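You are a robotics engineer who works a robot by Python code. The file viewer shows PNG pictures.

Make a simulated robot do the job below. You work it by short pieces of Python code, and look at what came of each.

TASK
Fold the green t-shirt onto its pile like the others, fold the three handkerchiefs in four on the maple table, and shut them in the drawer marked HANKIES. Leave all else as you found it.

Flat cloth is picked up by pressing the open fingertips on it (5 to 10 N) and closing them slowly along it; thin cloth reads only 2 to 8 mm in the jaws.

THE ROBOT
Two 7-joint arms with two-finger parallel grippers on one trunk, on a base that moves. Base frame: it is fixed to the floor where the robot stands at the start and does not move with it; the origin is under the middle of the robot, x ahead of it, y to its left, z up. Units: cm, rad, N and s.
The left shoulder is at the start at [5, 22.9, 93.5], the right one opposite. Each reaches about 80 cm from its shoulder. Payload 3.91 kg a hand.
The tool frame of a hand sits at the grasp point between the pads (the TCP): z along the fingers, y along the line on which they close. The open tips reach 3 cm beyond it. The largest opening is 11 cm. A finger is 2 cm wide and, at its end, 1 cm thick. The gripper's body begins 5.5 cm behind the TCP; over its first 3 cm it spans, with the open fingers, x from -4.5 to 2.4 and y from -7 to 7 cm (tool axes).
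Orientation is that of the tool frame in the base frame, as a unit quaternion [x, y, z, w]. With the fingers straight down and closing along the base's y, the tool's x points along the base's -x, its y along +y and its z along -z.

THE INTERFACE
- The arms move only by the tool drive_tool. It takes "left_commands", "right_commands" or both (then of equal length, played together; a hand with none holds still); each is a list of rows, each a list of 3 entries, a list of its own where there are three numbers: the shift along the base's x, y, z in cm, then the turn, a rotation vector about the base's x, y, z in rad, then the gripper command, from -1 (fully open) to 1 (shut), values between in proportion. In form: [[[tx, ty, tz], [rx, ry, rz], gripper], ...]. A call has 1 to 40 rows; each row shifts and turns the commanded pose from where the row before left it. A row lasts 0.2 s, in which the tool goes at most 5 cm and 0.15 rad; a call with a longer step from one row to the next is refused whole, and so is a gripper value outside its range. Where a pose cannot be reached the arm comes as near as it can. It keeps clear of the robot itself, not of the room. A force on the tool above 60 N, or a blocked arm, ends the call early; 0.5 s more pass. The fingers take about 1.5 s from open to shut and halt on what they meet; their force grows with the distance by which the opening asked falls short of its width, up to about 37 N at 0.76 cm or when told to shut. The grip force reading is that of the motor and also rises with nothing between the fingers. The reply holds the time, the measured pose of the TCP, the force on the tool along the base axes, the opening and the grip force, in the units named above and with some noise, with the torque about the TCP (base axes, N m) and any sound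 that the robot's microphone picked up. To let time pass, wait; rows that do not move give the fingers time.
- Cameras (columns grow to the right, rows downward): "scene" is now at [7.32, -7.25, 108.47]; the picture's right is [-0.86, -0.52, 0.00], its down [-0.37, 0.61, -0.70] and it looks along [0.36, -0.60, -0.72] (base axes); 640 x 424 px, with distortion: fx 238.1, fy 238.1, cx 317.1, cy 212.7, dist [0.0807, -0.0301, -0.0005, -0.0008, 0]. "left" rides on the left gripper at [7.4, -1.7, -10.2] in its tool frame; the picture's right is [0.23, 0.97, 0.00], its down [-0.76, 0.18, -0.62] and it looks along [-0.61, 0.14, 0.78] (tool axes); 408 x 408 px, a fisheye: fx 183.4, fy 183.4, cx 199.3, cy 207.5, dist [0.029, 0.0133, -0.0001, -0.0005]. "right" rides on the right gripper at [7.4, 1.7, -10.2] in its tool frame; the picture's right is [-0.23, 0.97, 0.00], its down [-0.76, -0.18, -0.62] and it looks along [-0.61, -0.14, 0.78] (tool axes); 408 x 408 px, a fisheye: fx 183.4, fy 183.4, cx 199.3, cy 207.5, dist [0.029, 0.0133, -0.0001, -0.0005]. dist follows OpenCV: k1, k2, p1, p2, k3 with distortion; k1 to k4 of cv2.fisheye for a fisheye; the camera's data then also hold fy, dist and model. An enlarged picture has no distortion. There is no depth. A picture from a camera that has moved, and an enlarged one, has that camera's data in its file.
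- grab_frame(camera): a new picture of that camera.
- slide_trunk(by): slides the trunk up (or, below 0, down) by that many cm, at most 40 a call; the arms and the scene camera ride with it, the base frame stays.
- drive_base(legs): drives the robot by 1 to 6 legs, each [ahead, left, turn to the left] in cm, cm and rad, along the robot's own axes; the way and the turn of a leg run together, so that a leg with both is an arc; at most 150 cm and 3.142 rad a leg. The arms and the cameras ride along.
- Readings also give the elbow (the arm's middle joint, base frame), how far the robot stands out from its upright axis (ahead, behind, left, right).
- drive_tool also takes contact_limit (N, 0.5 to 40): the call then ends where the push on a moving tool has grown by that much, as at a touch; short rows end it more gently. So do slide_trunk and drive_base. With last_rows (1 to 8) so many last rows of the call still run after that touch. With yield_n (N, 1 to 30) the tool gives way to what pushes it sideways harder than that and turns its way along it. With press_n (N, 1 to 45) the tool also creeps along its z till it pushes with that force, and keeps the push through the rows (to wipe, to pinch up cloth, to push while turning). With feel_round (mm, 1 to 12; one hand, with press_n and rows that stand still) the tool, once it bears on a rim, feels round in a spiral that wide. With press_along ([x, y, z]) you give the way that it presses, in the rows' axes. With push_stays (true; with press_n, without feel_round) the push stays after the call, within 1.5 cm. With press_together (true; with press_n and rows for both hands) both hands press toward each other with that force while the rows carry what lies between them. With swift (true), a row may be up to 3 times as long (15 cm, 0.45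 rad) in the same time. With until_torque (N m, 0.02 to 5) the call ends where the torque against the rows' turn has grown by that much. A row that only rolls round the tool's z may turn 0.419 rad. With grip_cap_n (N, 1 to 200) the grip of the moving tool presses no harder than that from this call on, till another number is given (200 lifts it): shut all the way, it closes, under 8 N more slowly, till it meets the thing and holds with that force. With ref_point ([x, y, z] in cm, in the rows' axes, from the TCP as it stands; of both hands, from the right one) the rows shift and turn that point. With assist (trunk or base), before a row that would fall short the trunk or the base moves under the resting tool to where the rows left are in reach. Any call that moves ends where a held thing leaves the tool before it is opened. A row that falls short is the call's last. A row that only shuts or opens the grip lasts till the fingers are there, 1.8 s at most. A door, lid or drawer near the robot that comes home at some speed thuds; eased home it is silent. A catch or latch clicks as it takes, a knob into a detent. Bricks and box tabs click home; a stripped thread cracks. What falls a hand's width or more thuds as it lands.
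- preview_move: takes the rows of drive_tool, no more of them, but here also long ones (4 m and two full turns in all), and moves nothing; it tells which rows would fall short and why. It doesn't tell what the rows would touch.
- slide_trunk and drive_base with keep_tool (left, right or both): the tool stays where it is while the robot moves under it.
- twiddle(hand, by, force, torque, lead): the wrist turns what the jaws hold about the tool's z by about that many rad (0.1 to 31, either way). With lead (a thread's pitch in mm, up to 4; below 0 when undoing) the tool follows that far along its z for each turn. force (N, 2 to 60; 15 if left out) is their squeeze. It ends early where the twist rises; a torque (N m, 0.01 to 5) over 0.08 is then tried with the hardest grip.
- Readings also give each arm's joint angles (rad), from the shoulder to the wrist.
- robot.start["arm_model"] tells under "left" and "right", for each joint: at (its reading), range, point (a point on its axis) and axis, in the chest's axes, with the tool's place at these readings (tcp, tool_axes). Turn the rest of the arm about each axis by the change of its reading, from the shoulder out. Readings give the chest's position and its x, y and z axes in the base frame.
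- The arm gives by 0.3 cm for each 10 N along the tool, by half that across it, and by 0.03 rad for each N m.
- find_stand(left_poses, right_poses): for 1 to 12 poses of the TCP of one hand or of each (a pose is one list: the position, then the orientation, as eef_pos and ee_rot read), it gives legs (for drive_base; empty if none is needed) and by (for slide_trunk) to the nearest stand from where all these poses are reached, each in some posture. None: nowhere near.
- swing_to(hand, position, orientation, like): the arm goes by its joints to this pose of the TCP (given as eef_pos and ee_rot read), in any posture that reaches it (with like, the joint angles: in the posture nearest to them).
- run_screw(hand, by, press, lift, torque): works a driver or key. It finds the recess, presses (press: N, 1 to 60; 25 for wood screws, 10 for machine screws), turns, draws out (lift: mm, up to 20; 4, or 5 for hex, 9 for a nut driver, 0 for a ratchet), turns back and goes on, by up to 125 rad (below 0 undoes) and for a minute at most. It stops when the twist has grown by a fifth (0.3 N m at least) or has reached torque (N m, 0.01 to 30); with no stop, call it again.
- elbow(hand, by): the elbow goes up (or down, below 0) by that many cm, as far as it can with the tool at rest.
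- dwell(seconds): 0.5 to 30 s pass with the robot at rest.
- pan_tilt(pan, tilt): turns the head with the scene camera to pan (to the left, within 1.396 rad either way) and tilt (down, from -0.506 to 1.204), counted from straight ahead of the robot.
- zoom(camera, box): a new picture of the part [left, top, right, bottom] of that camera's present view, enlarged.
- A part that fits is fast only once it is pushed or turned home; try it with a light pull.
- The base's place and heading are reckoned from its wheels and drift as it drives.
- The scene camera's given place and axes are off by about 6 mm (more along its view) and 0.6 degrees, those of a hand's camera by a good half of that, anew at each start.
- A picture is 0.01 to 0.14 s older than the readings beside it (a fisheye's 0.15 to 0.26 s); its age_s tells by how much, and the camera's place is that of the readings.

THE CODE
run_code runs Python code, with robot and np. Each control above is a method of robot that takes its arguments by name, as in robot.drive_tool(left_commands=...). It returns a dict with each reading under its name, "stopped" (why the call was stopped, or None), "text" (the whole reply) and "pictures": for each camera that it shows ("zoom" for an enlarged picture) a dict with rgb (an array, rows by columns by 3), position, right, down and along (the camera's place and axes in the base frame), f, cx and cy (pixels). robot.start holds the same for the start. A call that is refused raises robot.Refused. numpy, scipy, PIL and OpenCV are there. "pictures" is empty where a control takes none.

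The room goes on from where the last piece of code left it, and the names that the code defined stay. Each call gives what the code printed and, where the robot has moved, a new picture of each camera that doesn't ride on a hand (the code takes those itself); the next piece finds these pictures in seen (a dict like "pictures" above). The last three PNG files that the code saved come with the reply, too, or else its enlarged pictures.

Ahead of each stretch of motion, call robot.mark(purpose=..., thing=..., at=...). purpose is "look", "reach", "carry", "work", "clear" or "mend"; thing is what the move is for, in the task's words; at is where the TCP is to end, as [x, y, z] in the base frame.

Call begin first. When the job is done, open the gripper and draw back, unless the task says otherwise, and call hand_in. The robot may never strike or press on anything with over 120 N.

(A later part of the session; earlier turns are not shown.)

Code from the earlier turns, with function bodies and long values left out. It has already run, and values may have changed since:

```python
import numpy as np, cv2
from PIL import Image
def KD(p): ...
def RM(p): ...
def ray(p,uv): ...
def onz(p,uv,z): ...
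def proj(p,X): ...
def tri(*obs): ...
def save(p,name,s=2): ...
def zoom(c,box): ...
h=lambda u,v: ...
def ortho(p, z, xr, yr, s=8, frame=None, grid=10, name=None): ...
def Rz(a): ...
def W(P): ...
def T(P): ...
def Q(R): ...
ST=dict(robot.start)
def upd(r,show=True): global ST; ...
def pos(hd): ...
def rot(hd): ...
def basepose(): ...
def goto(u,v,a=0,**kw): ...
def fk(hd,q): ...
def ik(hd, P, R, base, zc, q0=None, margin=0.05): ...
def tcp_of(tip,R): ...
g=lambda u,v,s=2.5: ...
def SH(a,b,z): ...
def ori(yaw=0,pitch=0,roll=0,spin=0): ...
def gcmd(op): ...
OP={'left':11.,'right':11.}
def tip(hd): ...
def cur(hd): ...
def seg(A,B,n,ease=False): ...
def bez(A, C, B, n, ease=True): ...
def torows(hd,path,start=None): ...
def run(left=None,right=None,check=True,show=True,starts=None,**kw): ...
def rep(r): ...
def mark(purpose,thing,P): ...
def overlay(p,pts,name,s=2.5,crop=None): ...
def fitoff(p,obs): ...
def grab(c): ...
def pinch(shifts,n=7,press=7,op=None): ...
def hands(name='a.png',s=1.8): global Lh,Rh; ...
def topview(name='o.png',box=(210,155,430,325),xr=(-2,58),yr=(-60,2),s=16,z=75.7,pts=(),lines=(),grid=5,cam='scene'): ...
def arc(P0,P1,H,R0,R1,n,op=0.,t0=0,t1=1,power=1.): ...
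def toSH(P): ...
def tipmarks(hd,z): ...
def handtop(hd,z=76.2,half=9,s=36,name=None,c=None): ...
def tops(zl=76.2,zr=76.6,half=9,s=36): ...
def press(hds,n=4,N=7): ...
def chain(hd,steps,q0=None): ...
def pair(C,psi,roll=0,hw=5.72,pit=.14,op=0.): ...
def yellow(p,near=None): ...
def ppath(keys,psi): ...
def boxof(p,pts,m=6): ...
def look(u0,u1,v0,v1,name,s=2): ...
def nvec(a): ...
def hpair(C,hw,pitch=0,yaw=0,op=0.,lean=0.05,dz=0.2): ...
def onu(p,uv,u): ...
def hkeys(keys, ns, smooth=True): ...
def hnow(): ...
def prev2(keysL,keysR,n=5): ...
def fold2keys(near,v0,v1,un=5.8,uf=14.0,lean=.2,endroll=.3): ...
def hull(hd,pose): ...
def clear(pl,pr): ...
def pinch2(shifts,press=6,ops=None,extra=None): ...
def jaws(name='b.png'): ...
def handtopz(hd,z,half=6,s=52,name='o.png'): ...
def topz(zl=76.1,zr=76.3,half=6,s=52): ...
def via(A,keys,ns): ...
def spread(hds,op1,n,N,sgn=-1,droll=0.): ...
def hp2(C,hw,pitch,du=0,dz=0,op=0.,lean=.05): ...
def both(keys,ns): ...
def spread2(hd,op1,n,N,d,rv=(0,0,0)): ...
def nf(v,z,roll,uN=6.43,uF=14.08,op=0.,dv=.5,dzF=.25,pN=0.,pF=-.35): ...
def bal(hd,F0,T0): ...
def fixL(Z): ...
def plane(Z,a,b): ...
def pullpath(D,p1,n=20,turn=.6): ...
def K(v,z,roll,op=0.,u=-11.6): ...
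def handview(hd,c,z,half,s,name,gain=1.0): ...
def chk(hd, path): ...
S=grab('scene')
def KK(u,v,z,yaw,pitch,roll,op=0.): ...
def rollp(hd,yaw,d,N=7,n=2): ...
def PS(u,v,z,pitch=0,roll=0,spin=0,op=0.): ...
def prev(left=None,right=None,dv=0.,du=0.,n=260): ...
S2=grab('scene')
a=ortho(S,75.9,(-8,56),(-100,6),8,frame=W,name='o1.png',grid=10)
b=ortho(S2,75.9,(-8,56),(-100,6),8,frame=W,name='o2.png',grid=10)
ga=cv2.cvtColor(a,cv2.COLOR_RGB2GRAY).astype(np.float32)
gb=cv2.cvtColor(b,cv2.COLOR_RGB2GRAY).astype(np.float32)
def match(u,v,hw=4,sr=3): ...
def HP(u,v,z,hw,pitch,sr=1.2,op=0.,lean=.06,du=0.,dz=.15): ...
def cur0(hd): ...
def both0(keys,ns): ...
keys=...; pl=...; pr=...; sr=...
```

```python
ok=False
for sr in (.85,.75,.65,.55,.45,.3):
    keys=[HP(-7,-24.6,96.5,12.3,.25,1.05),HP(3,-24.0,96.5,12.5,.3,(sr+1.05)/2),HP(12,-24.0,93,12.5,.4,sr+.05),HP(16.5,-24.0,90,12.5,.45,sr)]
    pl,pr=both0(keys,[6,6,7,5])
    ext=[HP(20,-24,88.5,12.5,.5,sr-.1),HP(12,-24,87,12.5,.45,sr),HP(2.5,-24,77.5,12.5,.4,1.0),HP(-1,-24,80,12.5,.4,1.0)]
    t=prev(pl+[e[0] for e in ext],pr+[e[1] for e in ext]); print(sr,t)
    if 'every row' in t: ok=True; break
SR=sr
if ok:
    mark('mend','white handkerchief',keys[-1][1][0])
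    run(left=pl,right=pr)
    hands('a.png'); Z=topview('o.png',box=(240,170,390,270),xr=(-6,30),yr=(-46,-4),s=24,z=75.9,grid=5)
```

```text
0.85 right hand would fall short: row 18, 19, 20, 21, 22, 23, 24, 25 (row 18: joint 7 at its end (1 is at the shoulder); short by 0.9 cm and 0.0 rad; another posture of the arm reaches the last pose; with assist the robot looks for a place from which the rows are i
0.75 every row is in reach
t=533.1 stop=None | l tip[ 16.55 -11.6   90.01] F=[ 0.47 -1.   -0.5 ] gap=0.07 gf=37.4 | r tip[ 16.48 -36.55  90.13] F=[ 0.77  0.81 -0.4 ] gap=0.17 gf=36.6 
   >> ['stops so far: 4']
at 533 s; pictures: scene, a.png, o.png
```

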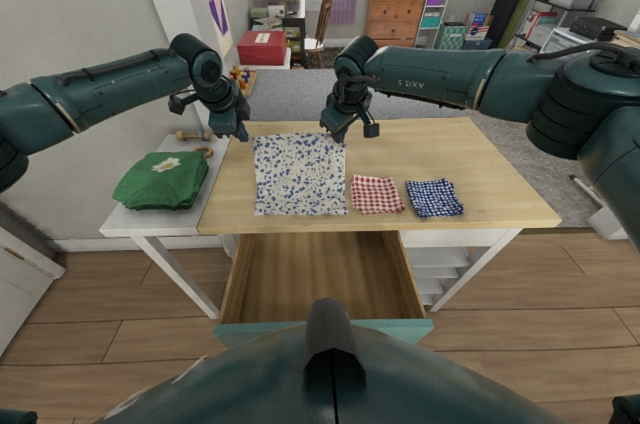

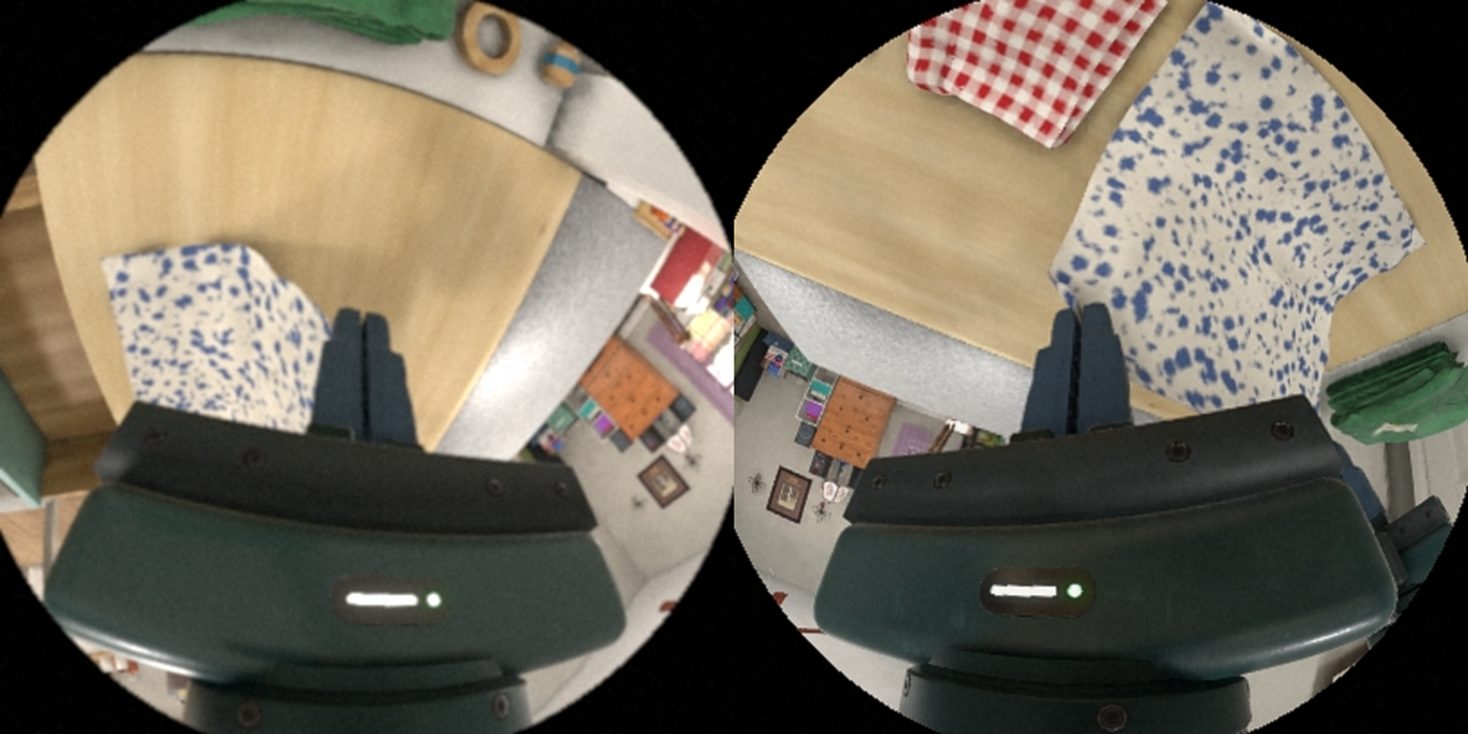

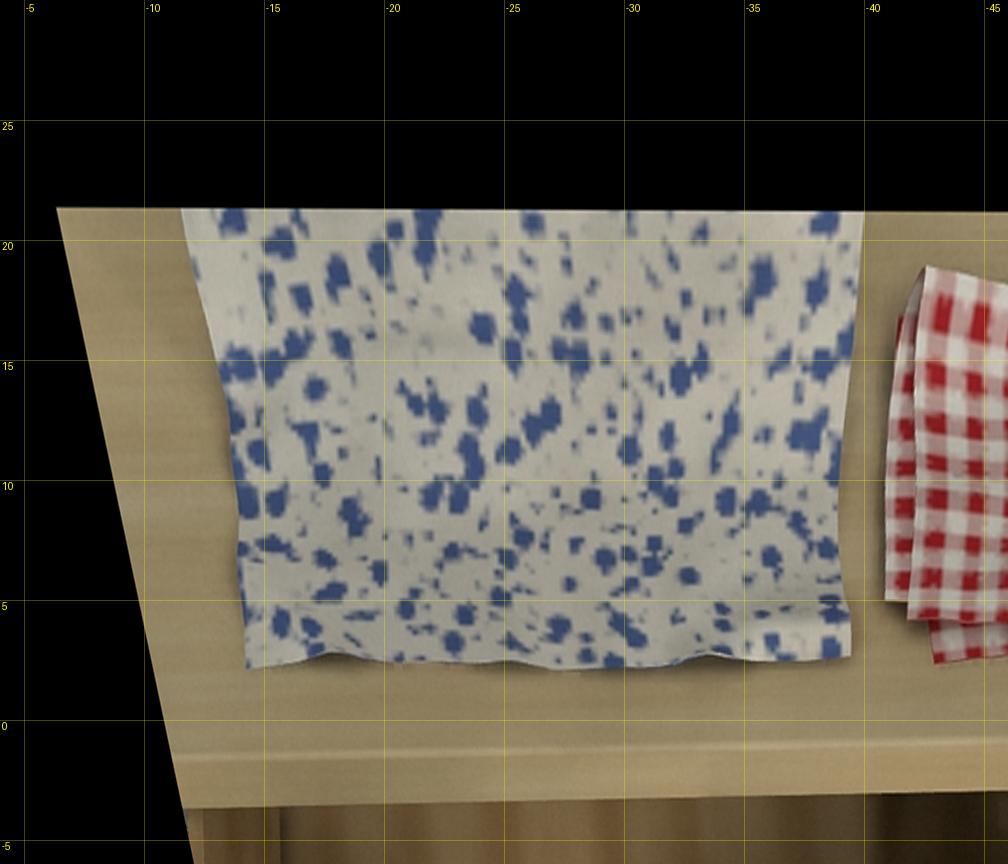

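```python
keys=[HP(16.3,-24.5,87,12.4,.45,.78,du=-.3),HP(11.5,-25.1,85.2,12.3,.45,.9,du=-.8),HP(7.2,-25.3,81.8,12.2,.45,1.0,du=-1.2),HP(4.2,-25.3,78.2,12.2,.45,1.05,du=-1.4)]
pl,pr=both0(keys,[3,4,4,5])
mark('work','white handkerchief',keys[-1][1][0])
run(left=pl,right=pr)
topz(76.1,76.3,6,52); save(zoom('scene',[240,175,370,235]),'z.png',2)
```

```text
t=536.8 stop=None | l tip[  3.48 -13.07  78.21] F=[ 0.49 -0.46 -0.4 ] gap=0.07 gf=36.0 | r tip[  4.92 -37.47  78.34] F=[0.75 0.27 0.  ] gap=0.17 gf=36.6 
   >> ['stops so far: 4']
at 538 s; pictures: scene, o.png, z.png
```

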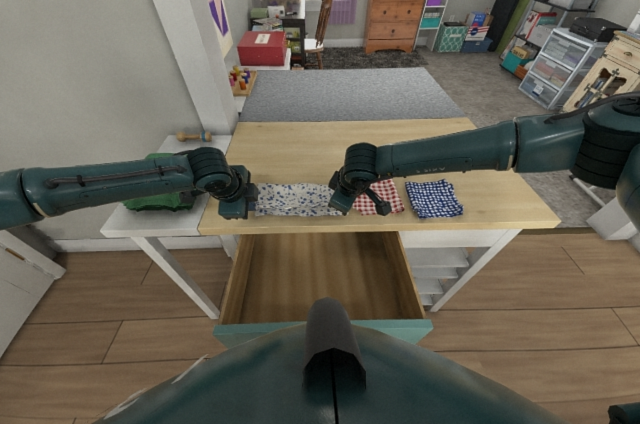

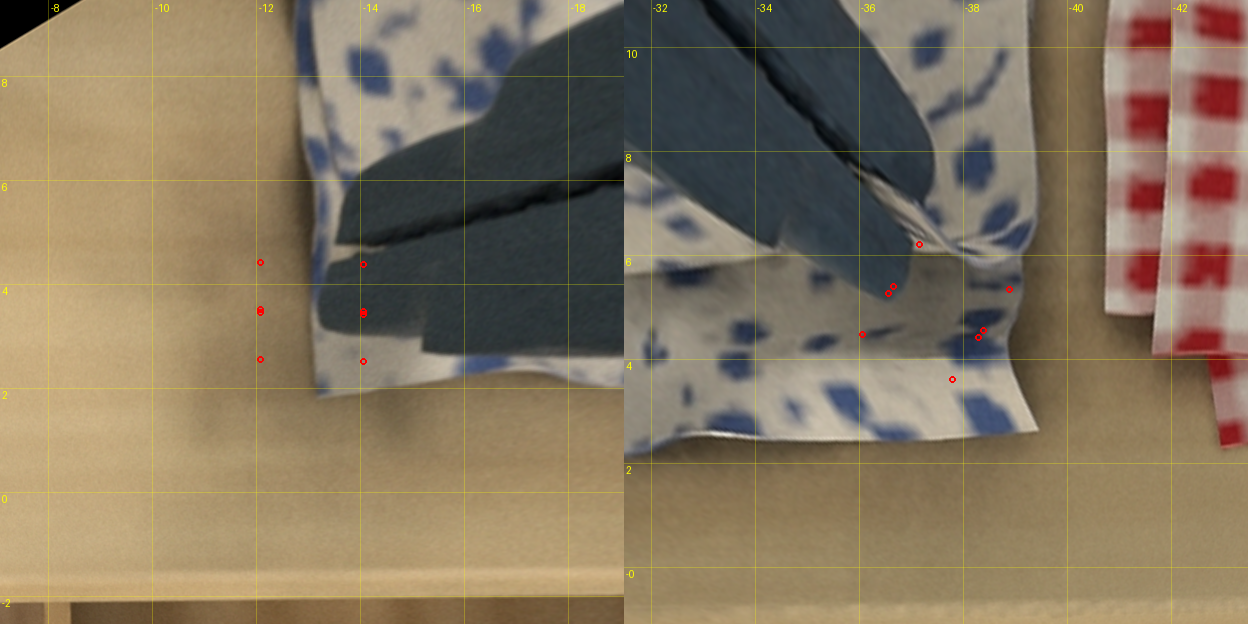

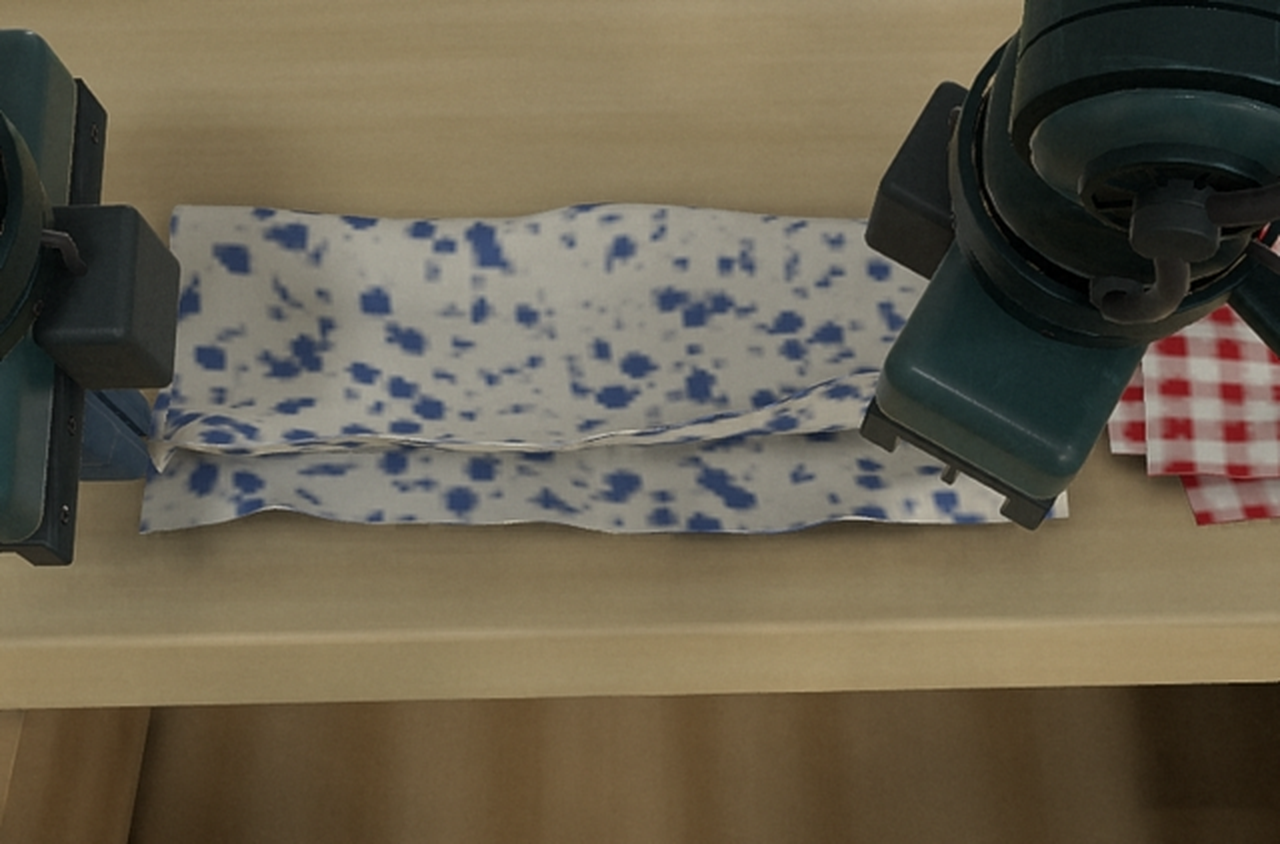

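```python
for sr in (1.35,1.2,1.05):
    kL=PS(1.9,-12.9,77.0,.75,-.06,-1.57); kR=PS(3.5,-37.8,77.15,.75,.06,sr)
    pl=seg(cur0('left'),kL,5,True); pr=seg(cur0('right'),kR,5,True)
    t=prev(pl,pr); print(sr,t)
    if 'every row' in t: break
for hd,p in (('left',kL),('right',kR)):
    H=hull(hd,p); print(H[H[:,0]>-1.5,2].min())
run(left=pl,right=pr)
topz(76.1,76.3,6,52); save(zoom('scene',[240,175,370,235]),'z.png',2)
```

```text
1.35 every row is in reach
76.27397860561952
76.30242475266068
t=541.6 stop=None | l tip[  1.97 -12.9   76.99] F=[ 0.4  -0.81 -0.5 ] gap=0.07 gf=37.2 | r tip[  3.48 -37.82  77.18] F=[ 1.41  0.51 -0.3 ] gap=0.17 gf=37.5 
   >> ['stops so far: 4']
at 543 s; pictures: scene, o.png, z.png
```

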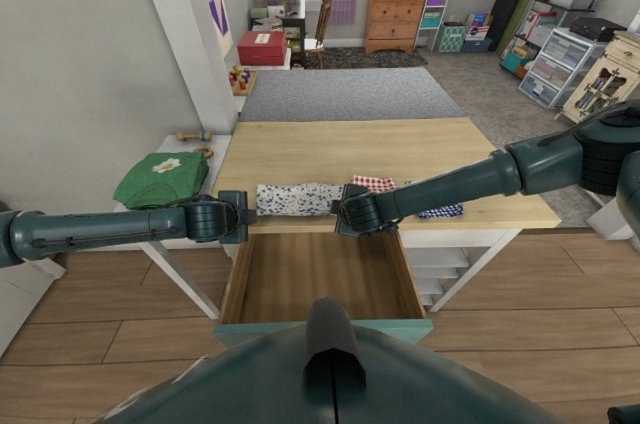

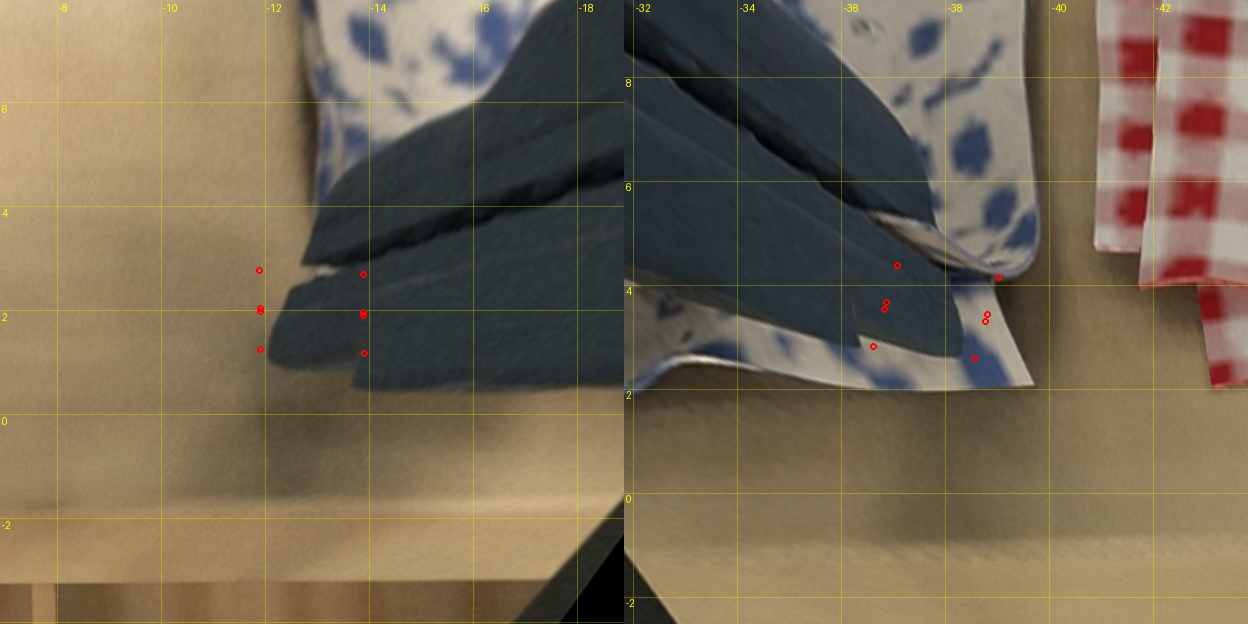

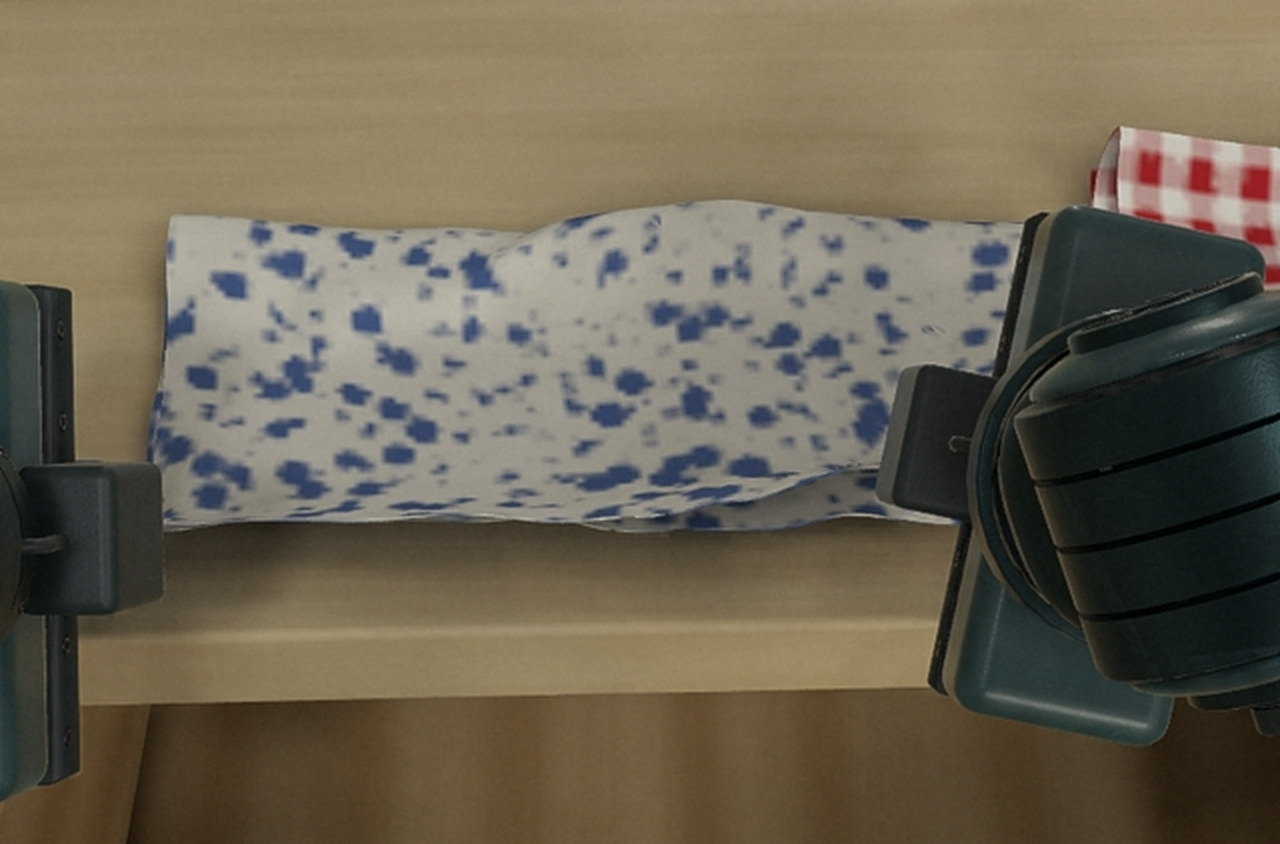

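```python
print(np.round(tip('left'),1),np.round(tip('right'),1),OP)
pl=via(cur0('left'),[PS(1.6,-12.9,77.6,.72,-.06,-1.57,1.6),PS(-.2,-12.9,79.3,.62,-.06,-1.57,3.0),PS(0,-14,84.5,.45,-.04,-1.8,3.5)],[3,3,4])
pr=via(cur0('right'),[PS(3.1,-37.8,77.75,.72,.06,1.35,1.6),PS(.9,-37.9,79.2,.62,.06,1.3,3.0),PS(-.5,-39,83,.55,.04,.85,3.5)],[3,3,4])
for hd,P in (('left',pl),('right',pr)):
    print(hd,min(hull(hd,p)[hull(hd,p)[:,0]>-1.5,2].min() for p in P))
mark('clear','white handkerchief',pr[-1][0])
run(left=pl,right=pr)
Z=topview('o.png',box=(240,170,390,240),xr=(-3,20),yr=(-46,-8),s=30,z=76.0,grid=5); hands('a.png')
```

```text
[  2.  -12.9  77. ] [  3.5 -37.8  77.2] {'left': 0.0, 'right': 0.0}
left 76.29114348124018
right 76.35849300152155
t=545.3 stop=None | l tip[ -0.06 -14.03  84.54] F=[ 0.17 -0.47 -0.4 ] gap=3.56 gf=0.0 | r tip[ -0.45 -39.04  82.98] F=[ 1.03  0.38 -0.2 ] gap=3.4 gf=0.0 
   >> ['stops so far: 4']
at 545 s; pictures: scene, o.png, a.png
```

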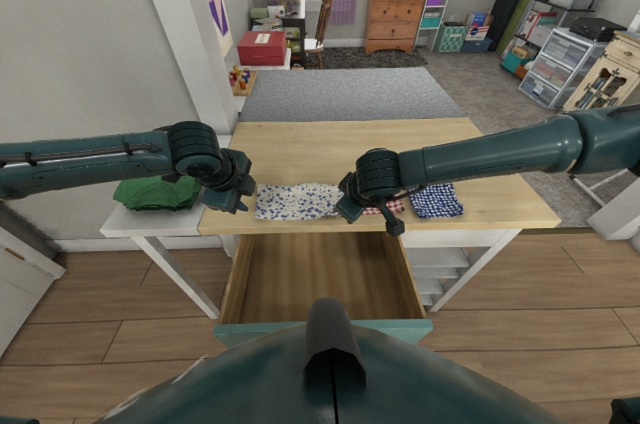

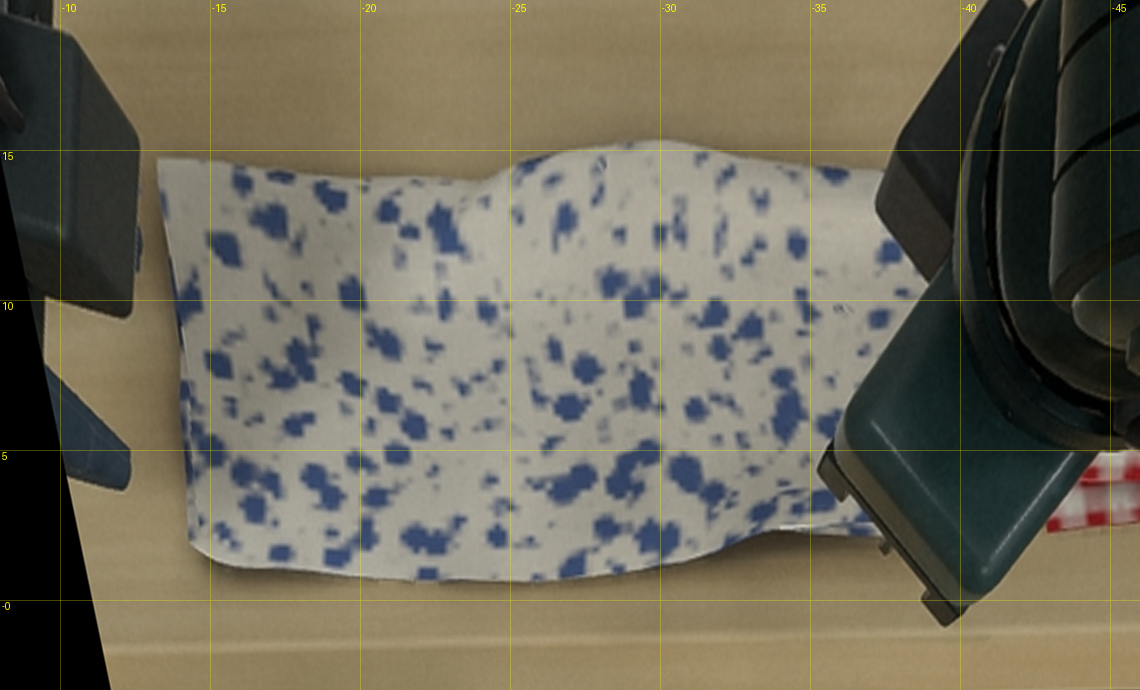

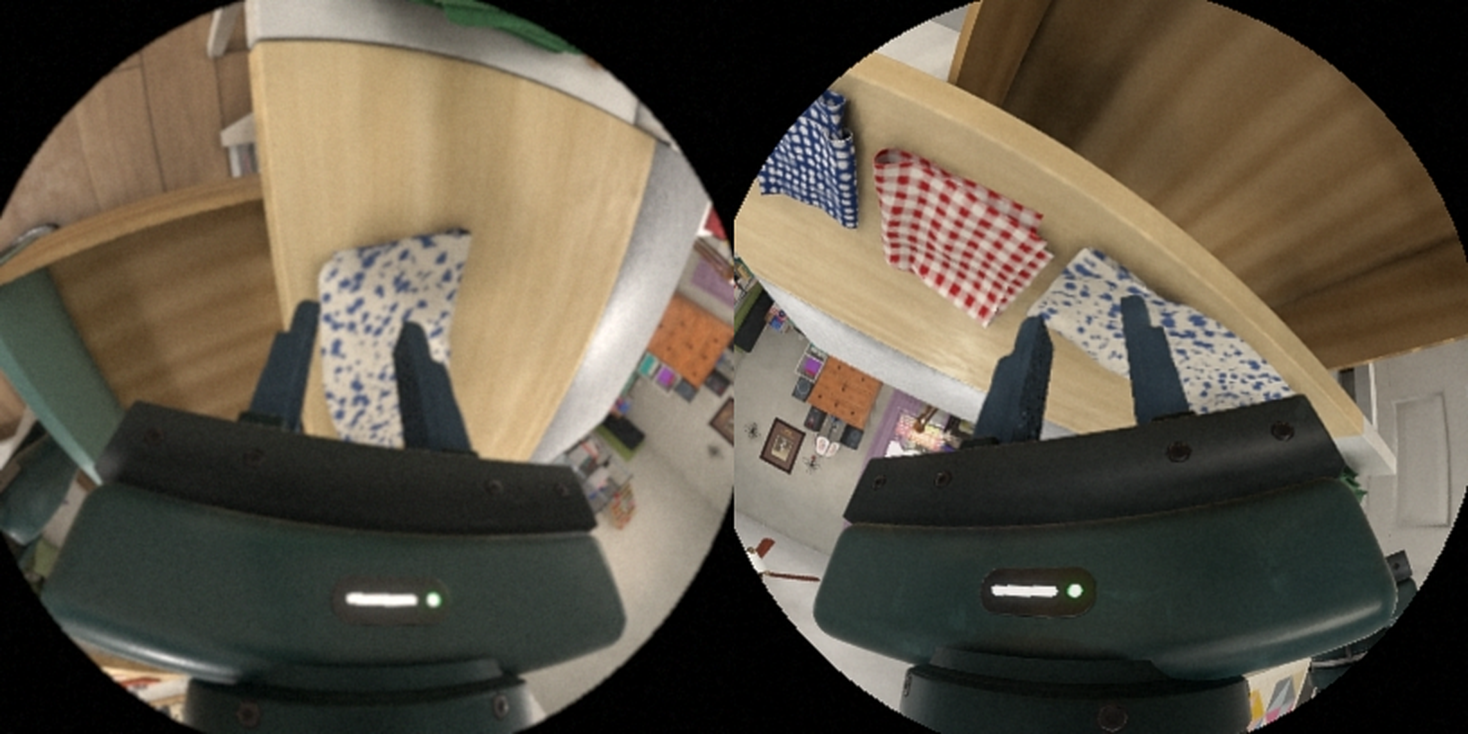

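```python
Z=handview('right',(8,-37),76.1,8.5,50,'r.png'); Z=handview('left',(8,-16),76.0,8.5,50,'l.png')
Image.fromarray(np.hstack([np.array(Image.open('l.png')),np.array(Image.open('r.png'))])).save('o.png')
for pF,pN in ((.15,.5),(.25,.6),(.35,.7)):
    sp=-np.pi+.01
    L=[PS(9,-24,85,pF,0,-2.5),PS(12.9,-38.6,80,pF,0,sp),PS(12.9,-38.6,76,pF,0,sp),PS(12.9,-33,83,pF,0,sp),PS(12.9,-26,86,pF,-.1,sp),PS(12.9,-15.5,77.5,pF,-.22,sp),PS(12.9,-12.5,80,pF,-.1,sp)]
    Rr=[PS(1,-39,82,pN,0,.4),PS(3.6,-38.6,80,pN,0,0),PS(3.6,-38.6,76,pN,0,0),PS(3.6,-33,83,pN,0,0),PS(3.6,-26,86,pN,-.1,0),PS(3.6,-15.5,77.5,pN,-.22,0),PS(3.6,-12.5,80,pN,-.1,0)]
    print(pF,pN,clear(L,Rr),prev(L,Rr,n=500))
```

```text
0.15 0.5 [8.7, 3.4, 3.4, 3.4, 3.3, 3.2, 3.3] left hand would fall short: row 2, 3, 4 (row 2: joint 2 at its end (1 is at the shoulder); short by 3.3 cm and 0.122 rad; another posture of the arm reaches the last pose; with assist the robot looks for a place from which the rows are in reach)
right hand would fall short: row 6, 7 (row 6: joint 2 at its end (1 is at the shoulder); short by 1.9 cm and 0.017 rad; no clear posture reaches the last pose from here; it does with the base 10.0 cm ahead and 0.0 to the left; with assist the robot looks
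0.25 0.6 [8.7, 3.2, 3.2, 3.2, 3.1, 3.0, 3.1] left hand would fall short: row 2, 3 (row 2: joint 2 at its end (1 is at the shoulder); short by 0.7 cm and 0.035 rad; another posture of the arm reaches the last pose; with assist the robot looks for a place from which the rows are in reach)
right hand would fall short: row 6, 7 (row 6: joint 2 at its end (1 is at the shoulder); short by 1.3 cm and 0.017 rad; no clear posture reaches the last pose from here; it does with the base 10.0 cm ahead and 0.0 to the left; with assist the robot looks fo
0.35 0.7 [8.7, 3.1, 3.1, 3.1, 3.1, 3.0, 3.1] right hand would fall short: row 6, 7 (row 6: joint 2 at its end (1 is at the shoulder); short by 0.9 cm and 0.0 rad; no clear posture reaches the last pose from here; it does with the base 10.0 cm ahead and 0.0 to the left; with assist the robot looks for a place from which the rows are in reach)
at 545 s; pictures: scene, r.png, l.png, o.png
```

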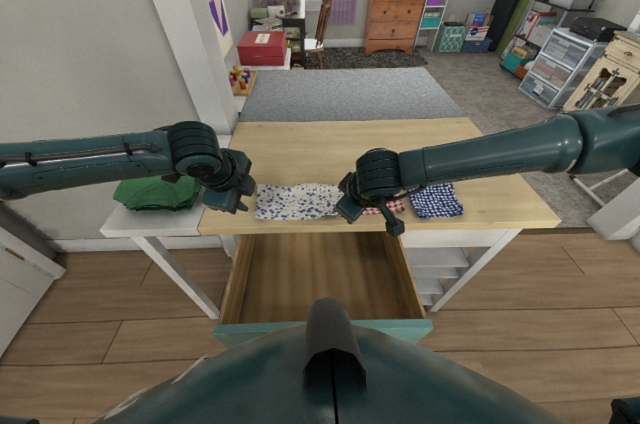

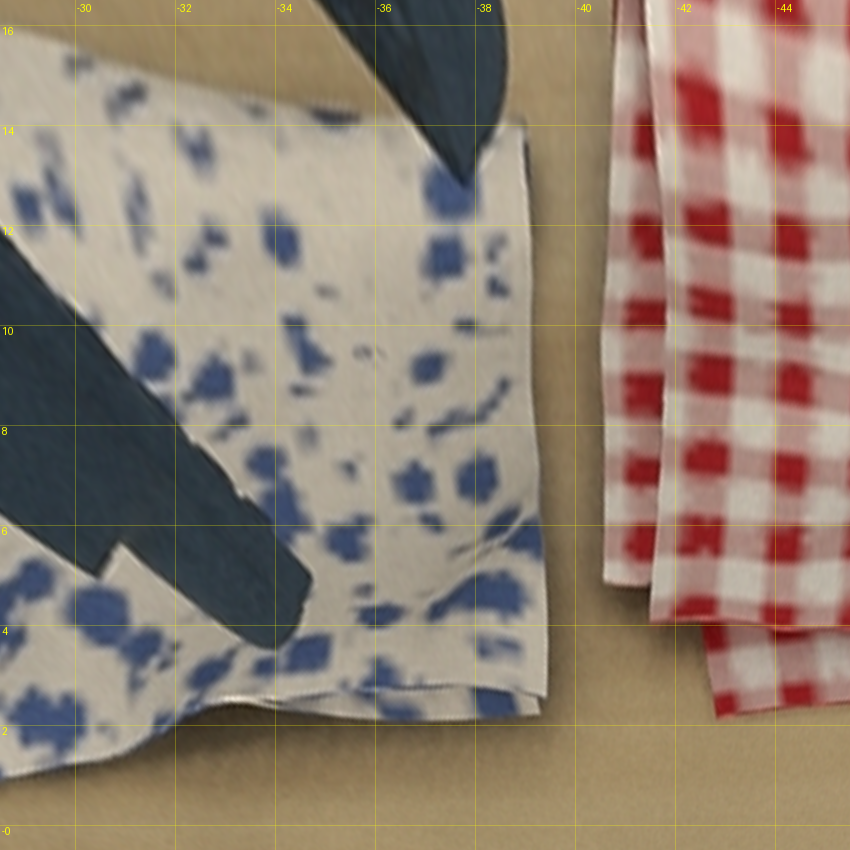

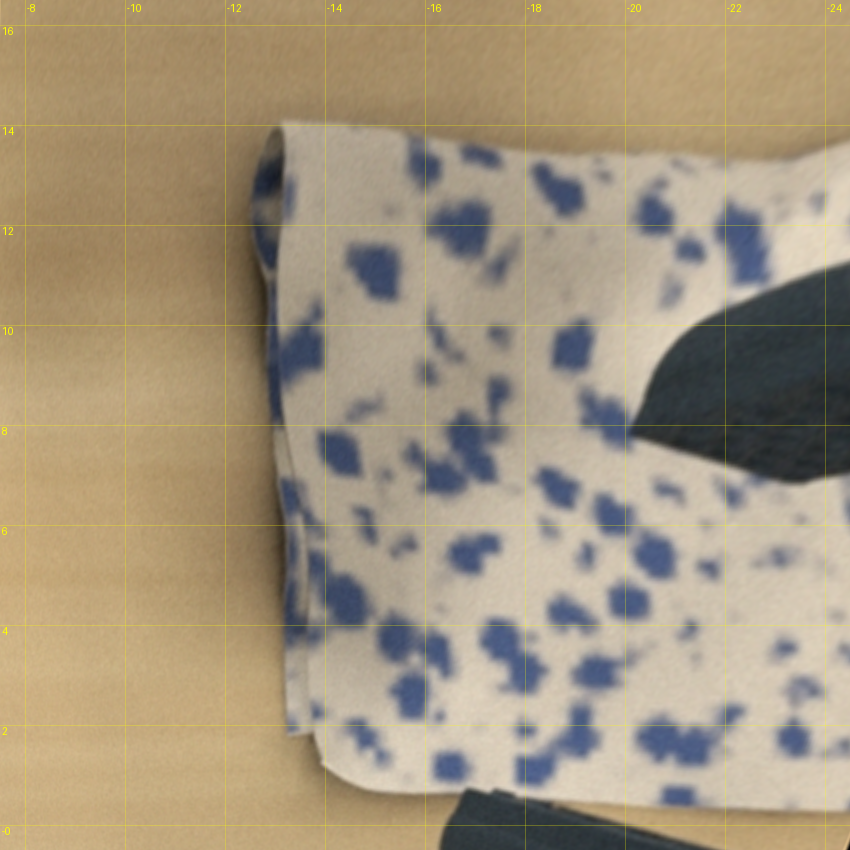

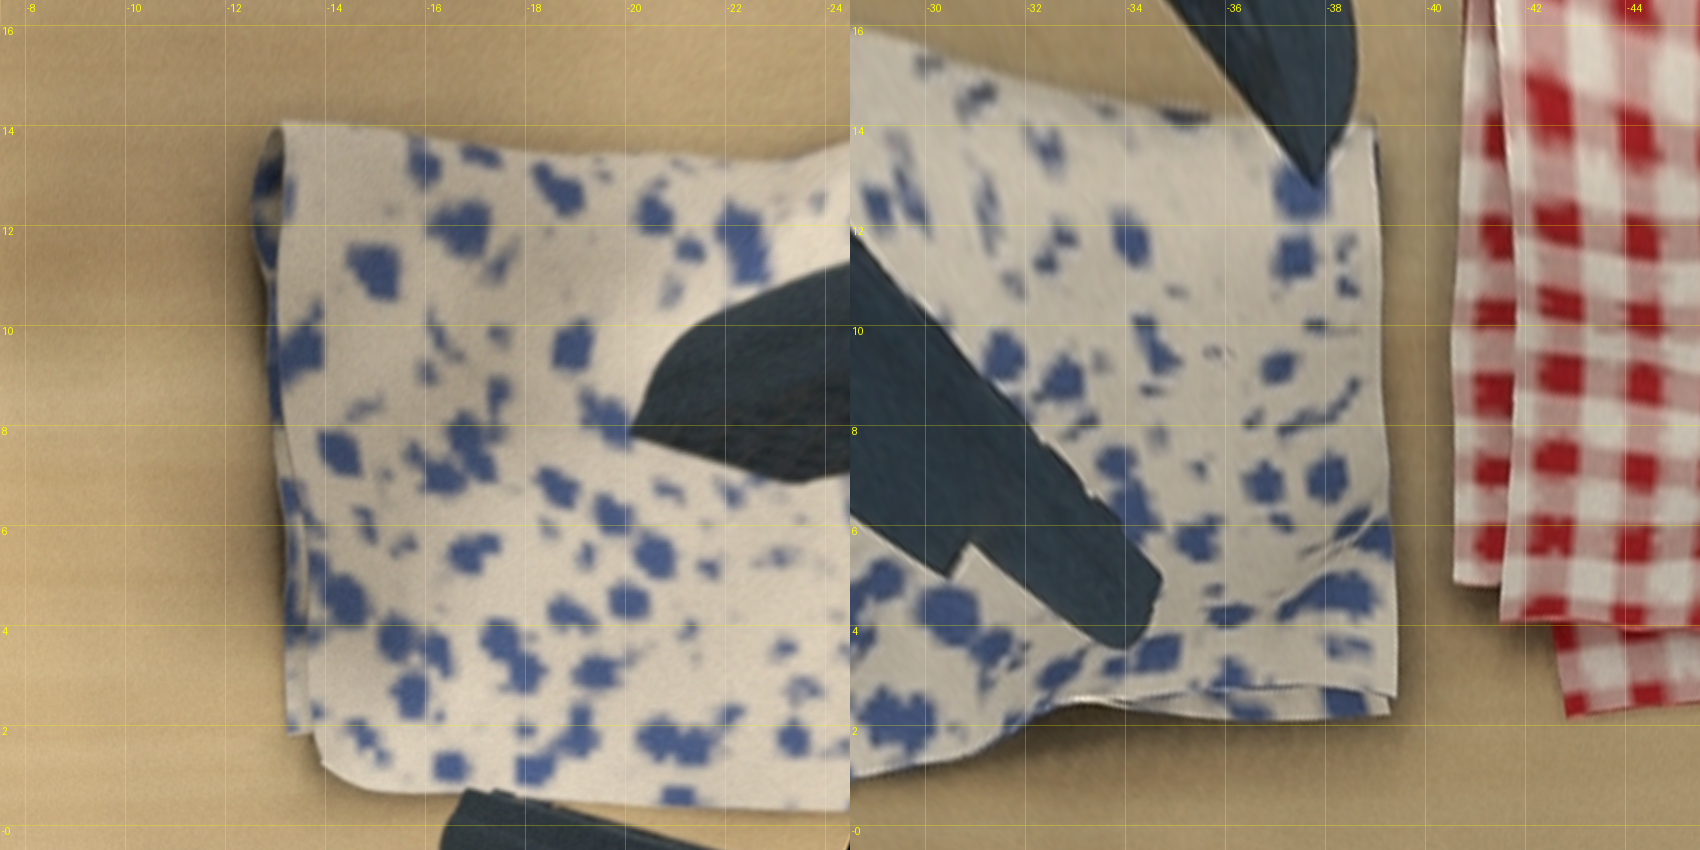

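```python
spF=-np.pi+.01
kl=[PS(8,-12.5,84,.25,0,-2.5,3.7),PS(12.3,-13.4,81.5,.1,0,spF,3.7),PS(12.3,-13.45,79.5,.1,0,spF,3.7)]
kr=[PS(0,-31,83,.52,0,.4,3.7),PS(2.2,-19,81.5,.5,0,0,3.7),PS(3.6,-14.75,79.6,.48,0,0,3.7)]
pl=via(cur0('left'),kl,[6,6,4]); pr=via(cur0('right'),kr,[6,6,4])
fut=[(PS(12.3,-13.45,76,.1,0,spF),PS(3.6,-14.75,76,.48,0,0)),(PS(12.3,-15,87,.15,.1,spF),PS(3.6,-16,87,.53,.1,0)),(PS(12.3,-31,77.5,.3,.28,spF),PS(3.6,-32,77.5,.66,.28,0)),(PS(12.3,-35,80,.3,.15,spF),PS(3.6,-36,80,.66,.15,0))]
print(clear(pl,pr)); print(prev(pl+[f[0] for f in fut],pr+[f[1] for f in fut],n=500))
mark('reach','white handkerchief',kl[-1][0])
run(left=pl,right=pr)
topz(76.1,76.3,6,52)
```

```text
[14.3, 13.3, 12.4, 11.7, 11.1, 10.3, 9.1, 7.7, 6.5, 5.5, 4.9, 4.7, 4.5, 4.1, 3.7, 3.3]
every row is in reach
t=548.9 stop=None | l tip[ 12.28 -13.38  79.45] F=[ 0.08 -0.5  -0.3 ] gap=3.56 gf=0.1 | r tip[  3.62 -14.73  79.58] F=[ 0.81  0.4  -0.4 ] gap=3.7 gf=0.1 
   >> ['stops so far: 4']
at 549 s; pictures: scene, o.png
```

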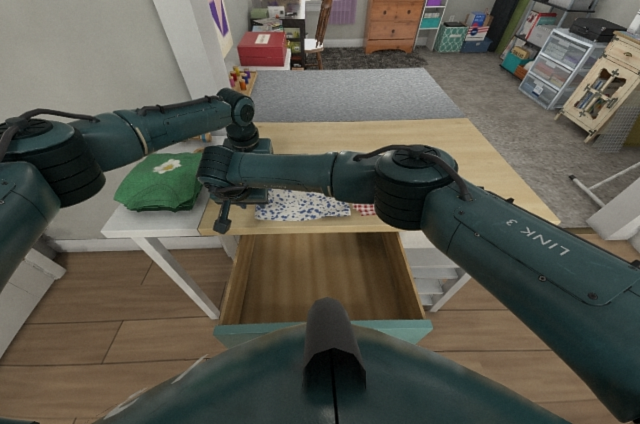

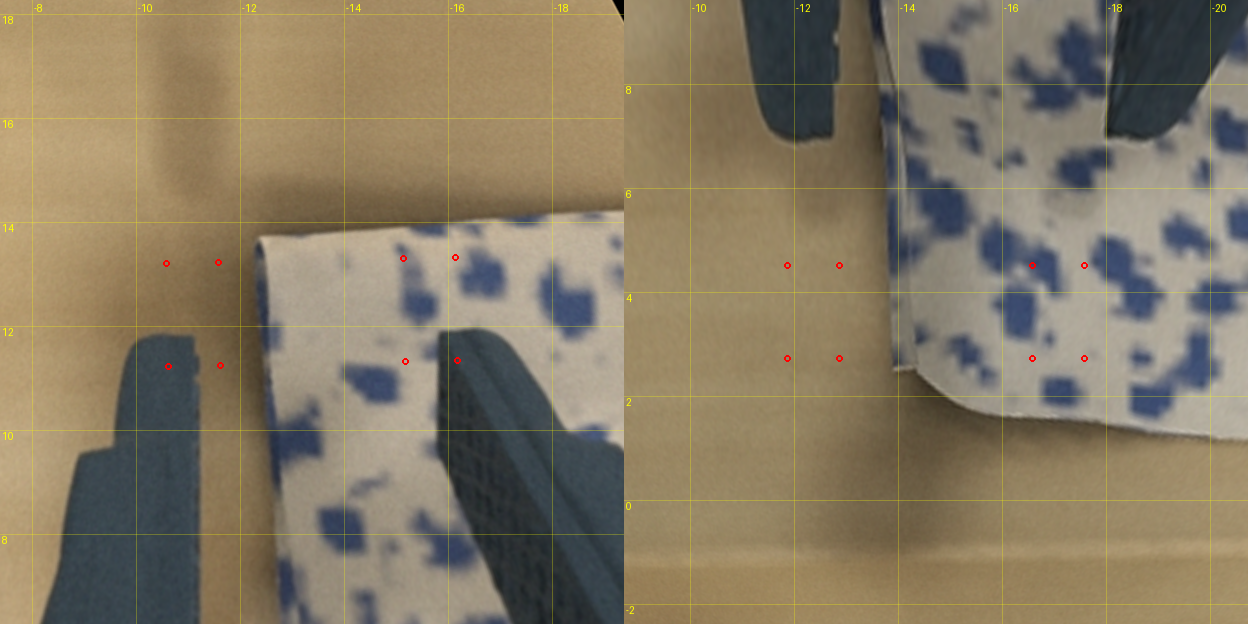

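```python
PL=PS(12.4,-13.3,77.1,.1,-.035,spF,3.7); PR=PS(4.0,-14.75,77.55,.48,-.035,0,3.7)
run(left=seg(cur0('left'),PL,3,True)+[PL,PL],right=seg(cur0('right'),PR,3,True)+[PR,PR],show=False)
FT={hd:(np.array(ST[hd+'_contact_force']),np.array(ST[hd+'_wrist_torque'])) for hd in('left','right')}
press(['left','right'],6,7)
for hd in FT: print(hd,tip(hd),bal(hd,*FT[hd]))
topz(76.1,76.3,6,52)
```

```text
t=551.5 stop=None | l tip[ 12.51 -13.29  76.02] F=[-1.09  0.67  7.6 ] gap=3.6 gf=0.7 | r tip[  3.98 -14.8   76.51] F=[ 0.87 -0.64  9.1 ] gap=3.7 gf=0.0 
   >> ['stops so far: 4']
left [ 12.51 -13.29  76.02] (7.9, array([-0.64,  1.25]))
right [  3.98 -14.8   76.51] (9.5, array([-1.47, -1.28]))
at 552 s; pictures: scene, o.png
```

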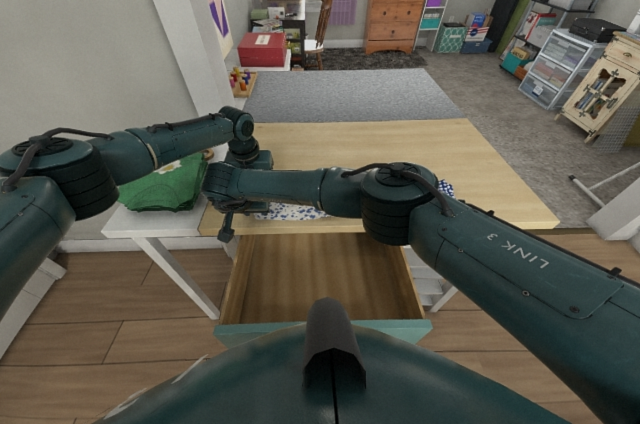

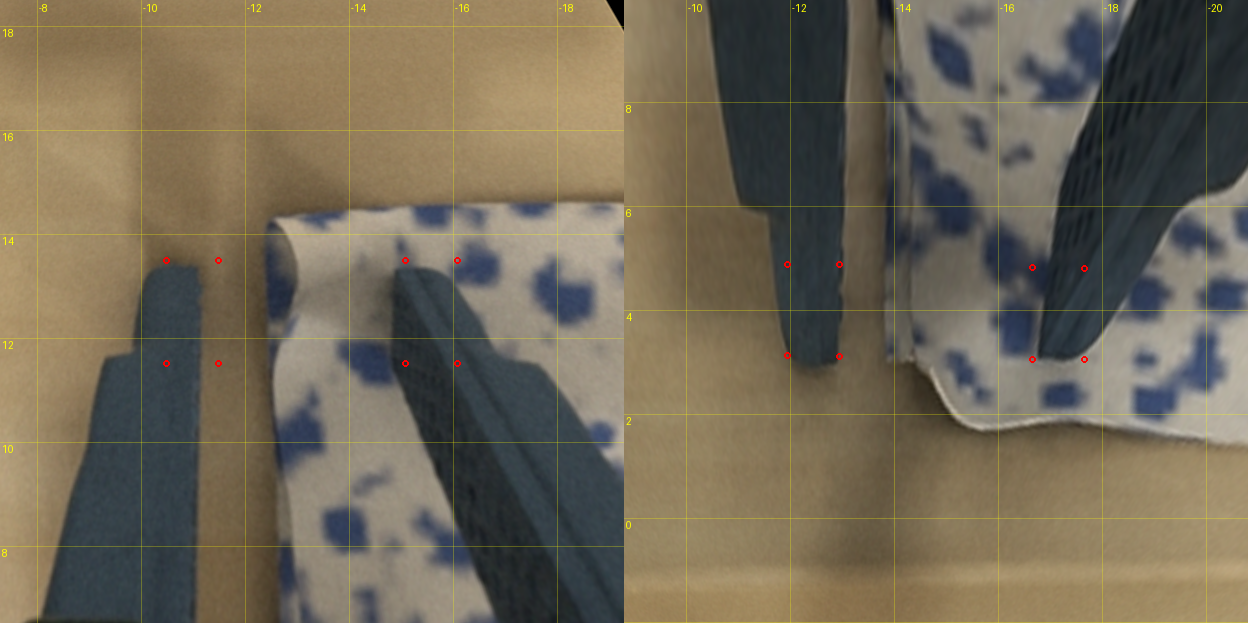

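```python
PR1=PS(4.0,-14.8,77.2,.48,-.04,0,3.7); PR2=PS(4.8,-14.8,77.2,.48,-.05,0,3.7)
run(right=[PR1,PR2,PR2],show=False)
press(['left','right'],5,7)
for hd in FT: print(hd,tip(hd),bal(hd,*FT[hd]))
pinch({'left':(0,-1.75,0),'right':(0,-1.8,0)},7,7)
topz(76.1,76.3,6,52); jaws('b.png')
```

```text
t=554.1 stop=None | l tip[ 12.51 -13.29  76.03] F=[-1.24  0.19  7.5 ] gap=3.56 gf=0.1 | r tip[  4.85 -14.74  76.54] F=[ 0.19 -1.1   7.  ] gap=3.7 gf=0.0 
   >> ['stops so far: 4']
left [ 12.51 -13.29  76.03] (7.8, array([-0.94,  0.92]))
right [  4.85 -14.74  76.54] (7.4, array([-1.08,  0.16]))
t=556.1 stop=None | l tip[ 12.45 -14.98  76.11] F=[-1.46  1.38  7.6 ] gap=0.49 gf=5.6 | r tip[  4.92 -16.46  76.6 ] F=[1.88 1.86 6.2 ] gap=0.13 gf=37.0 
   >> ['stops so far: 4']
at 556 s; pictures: scene, o.png, b.png
```

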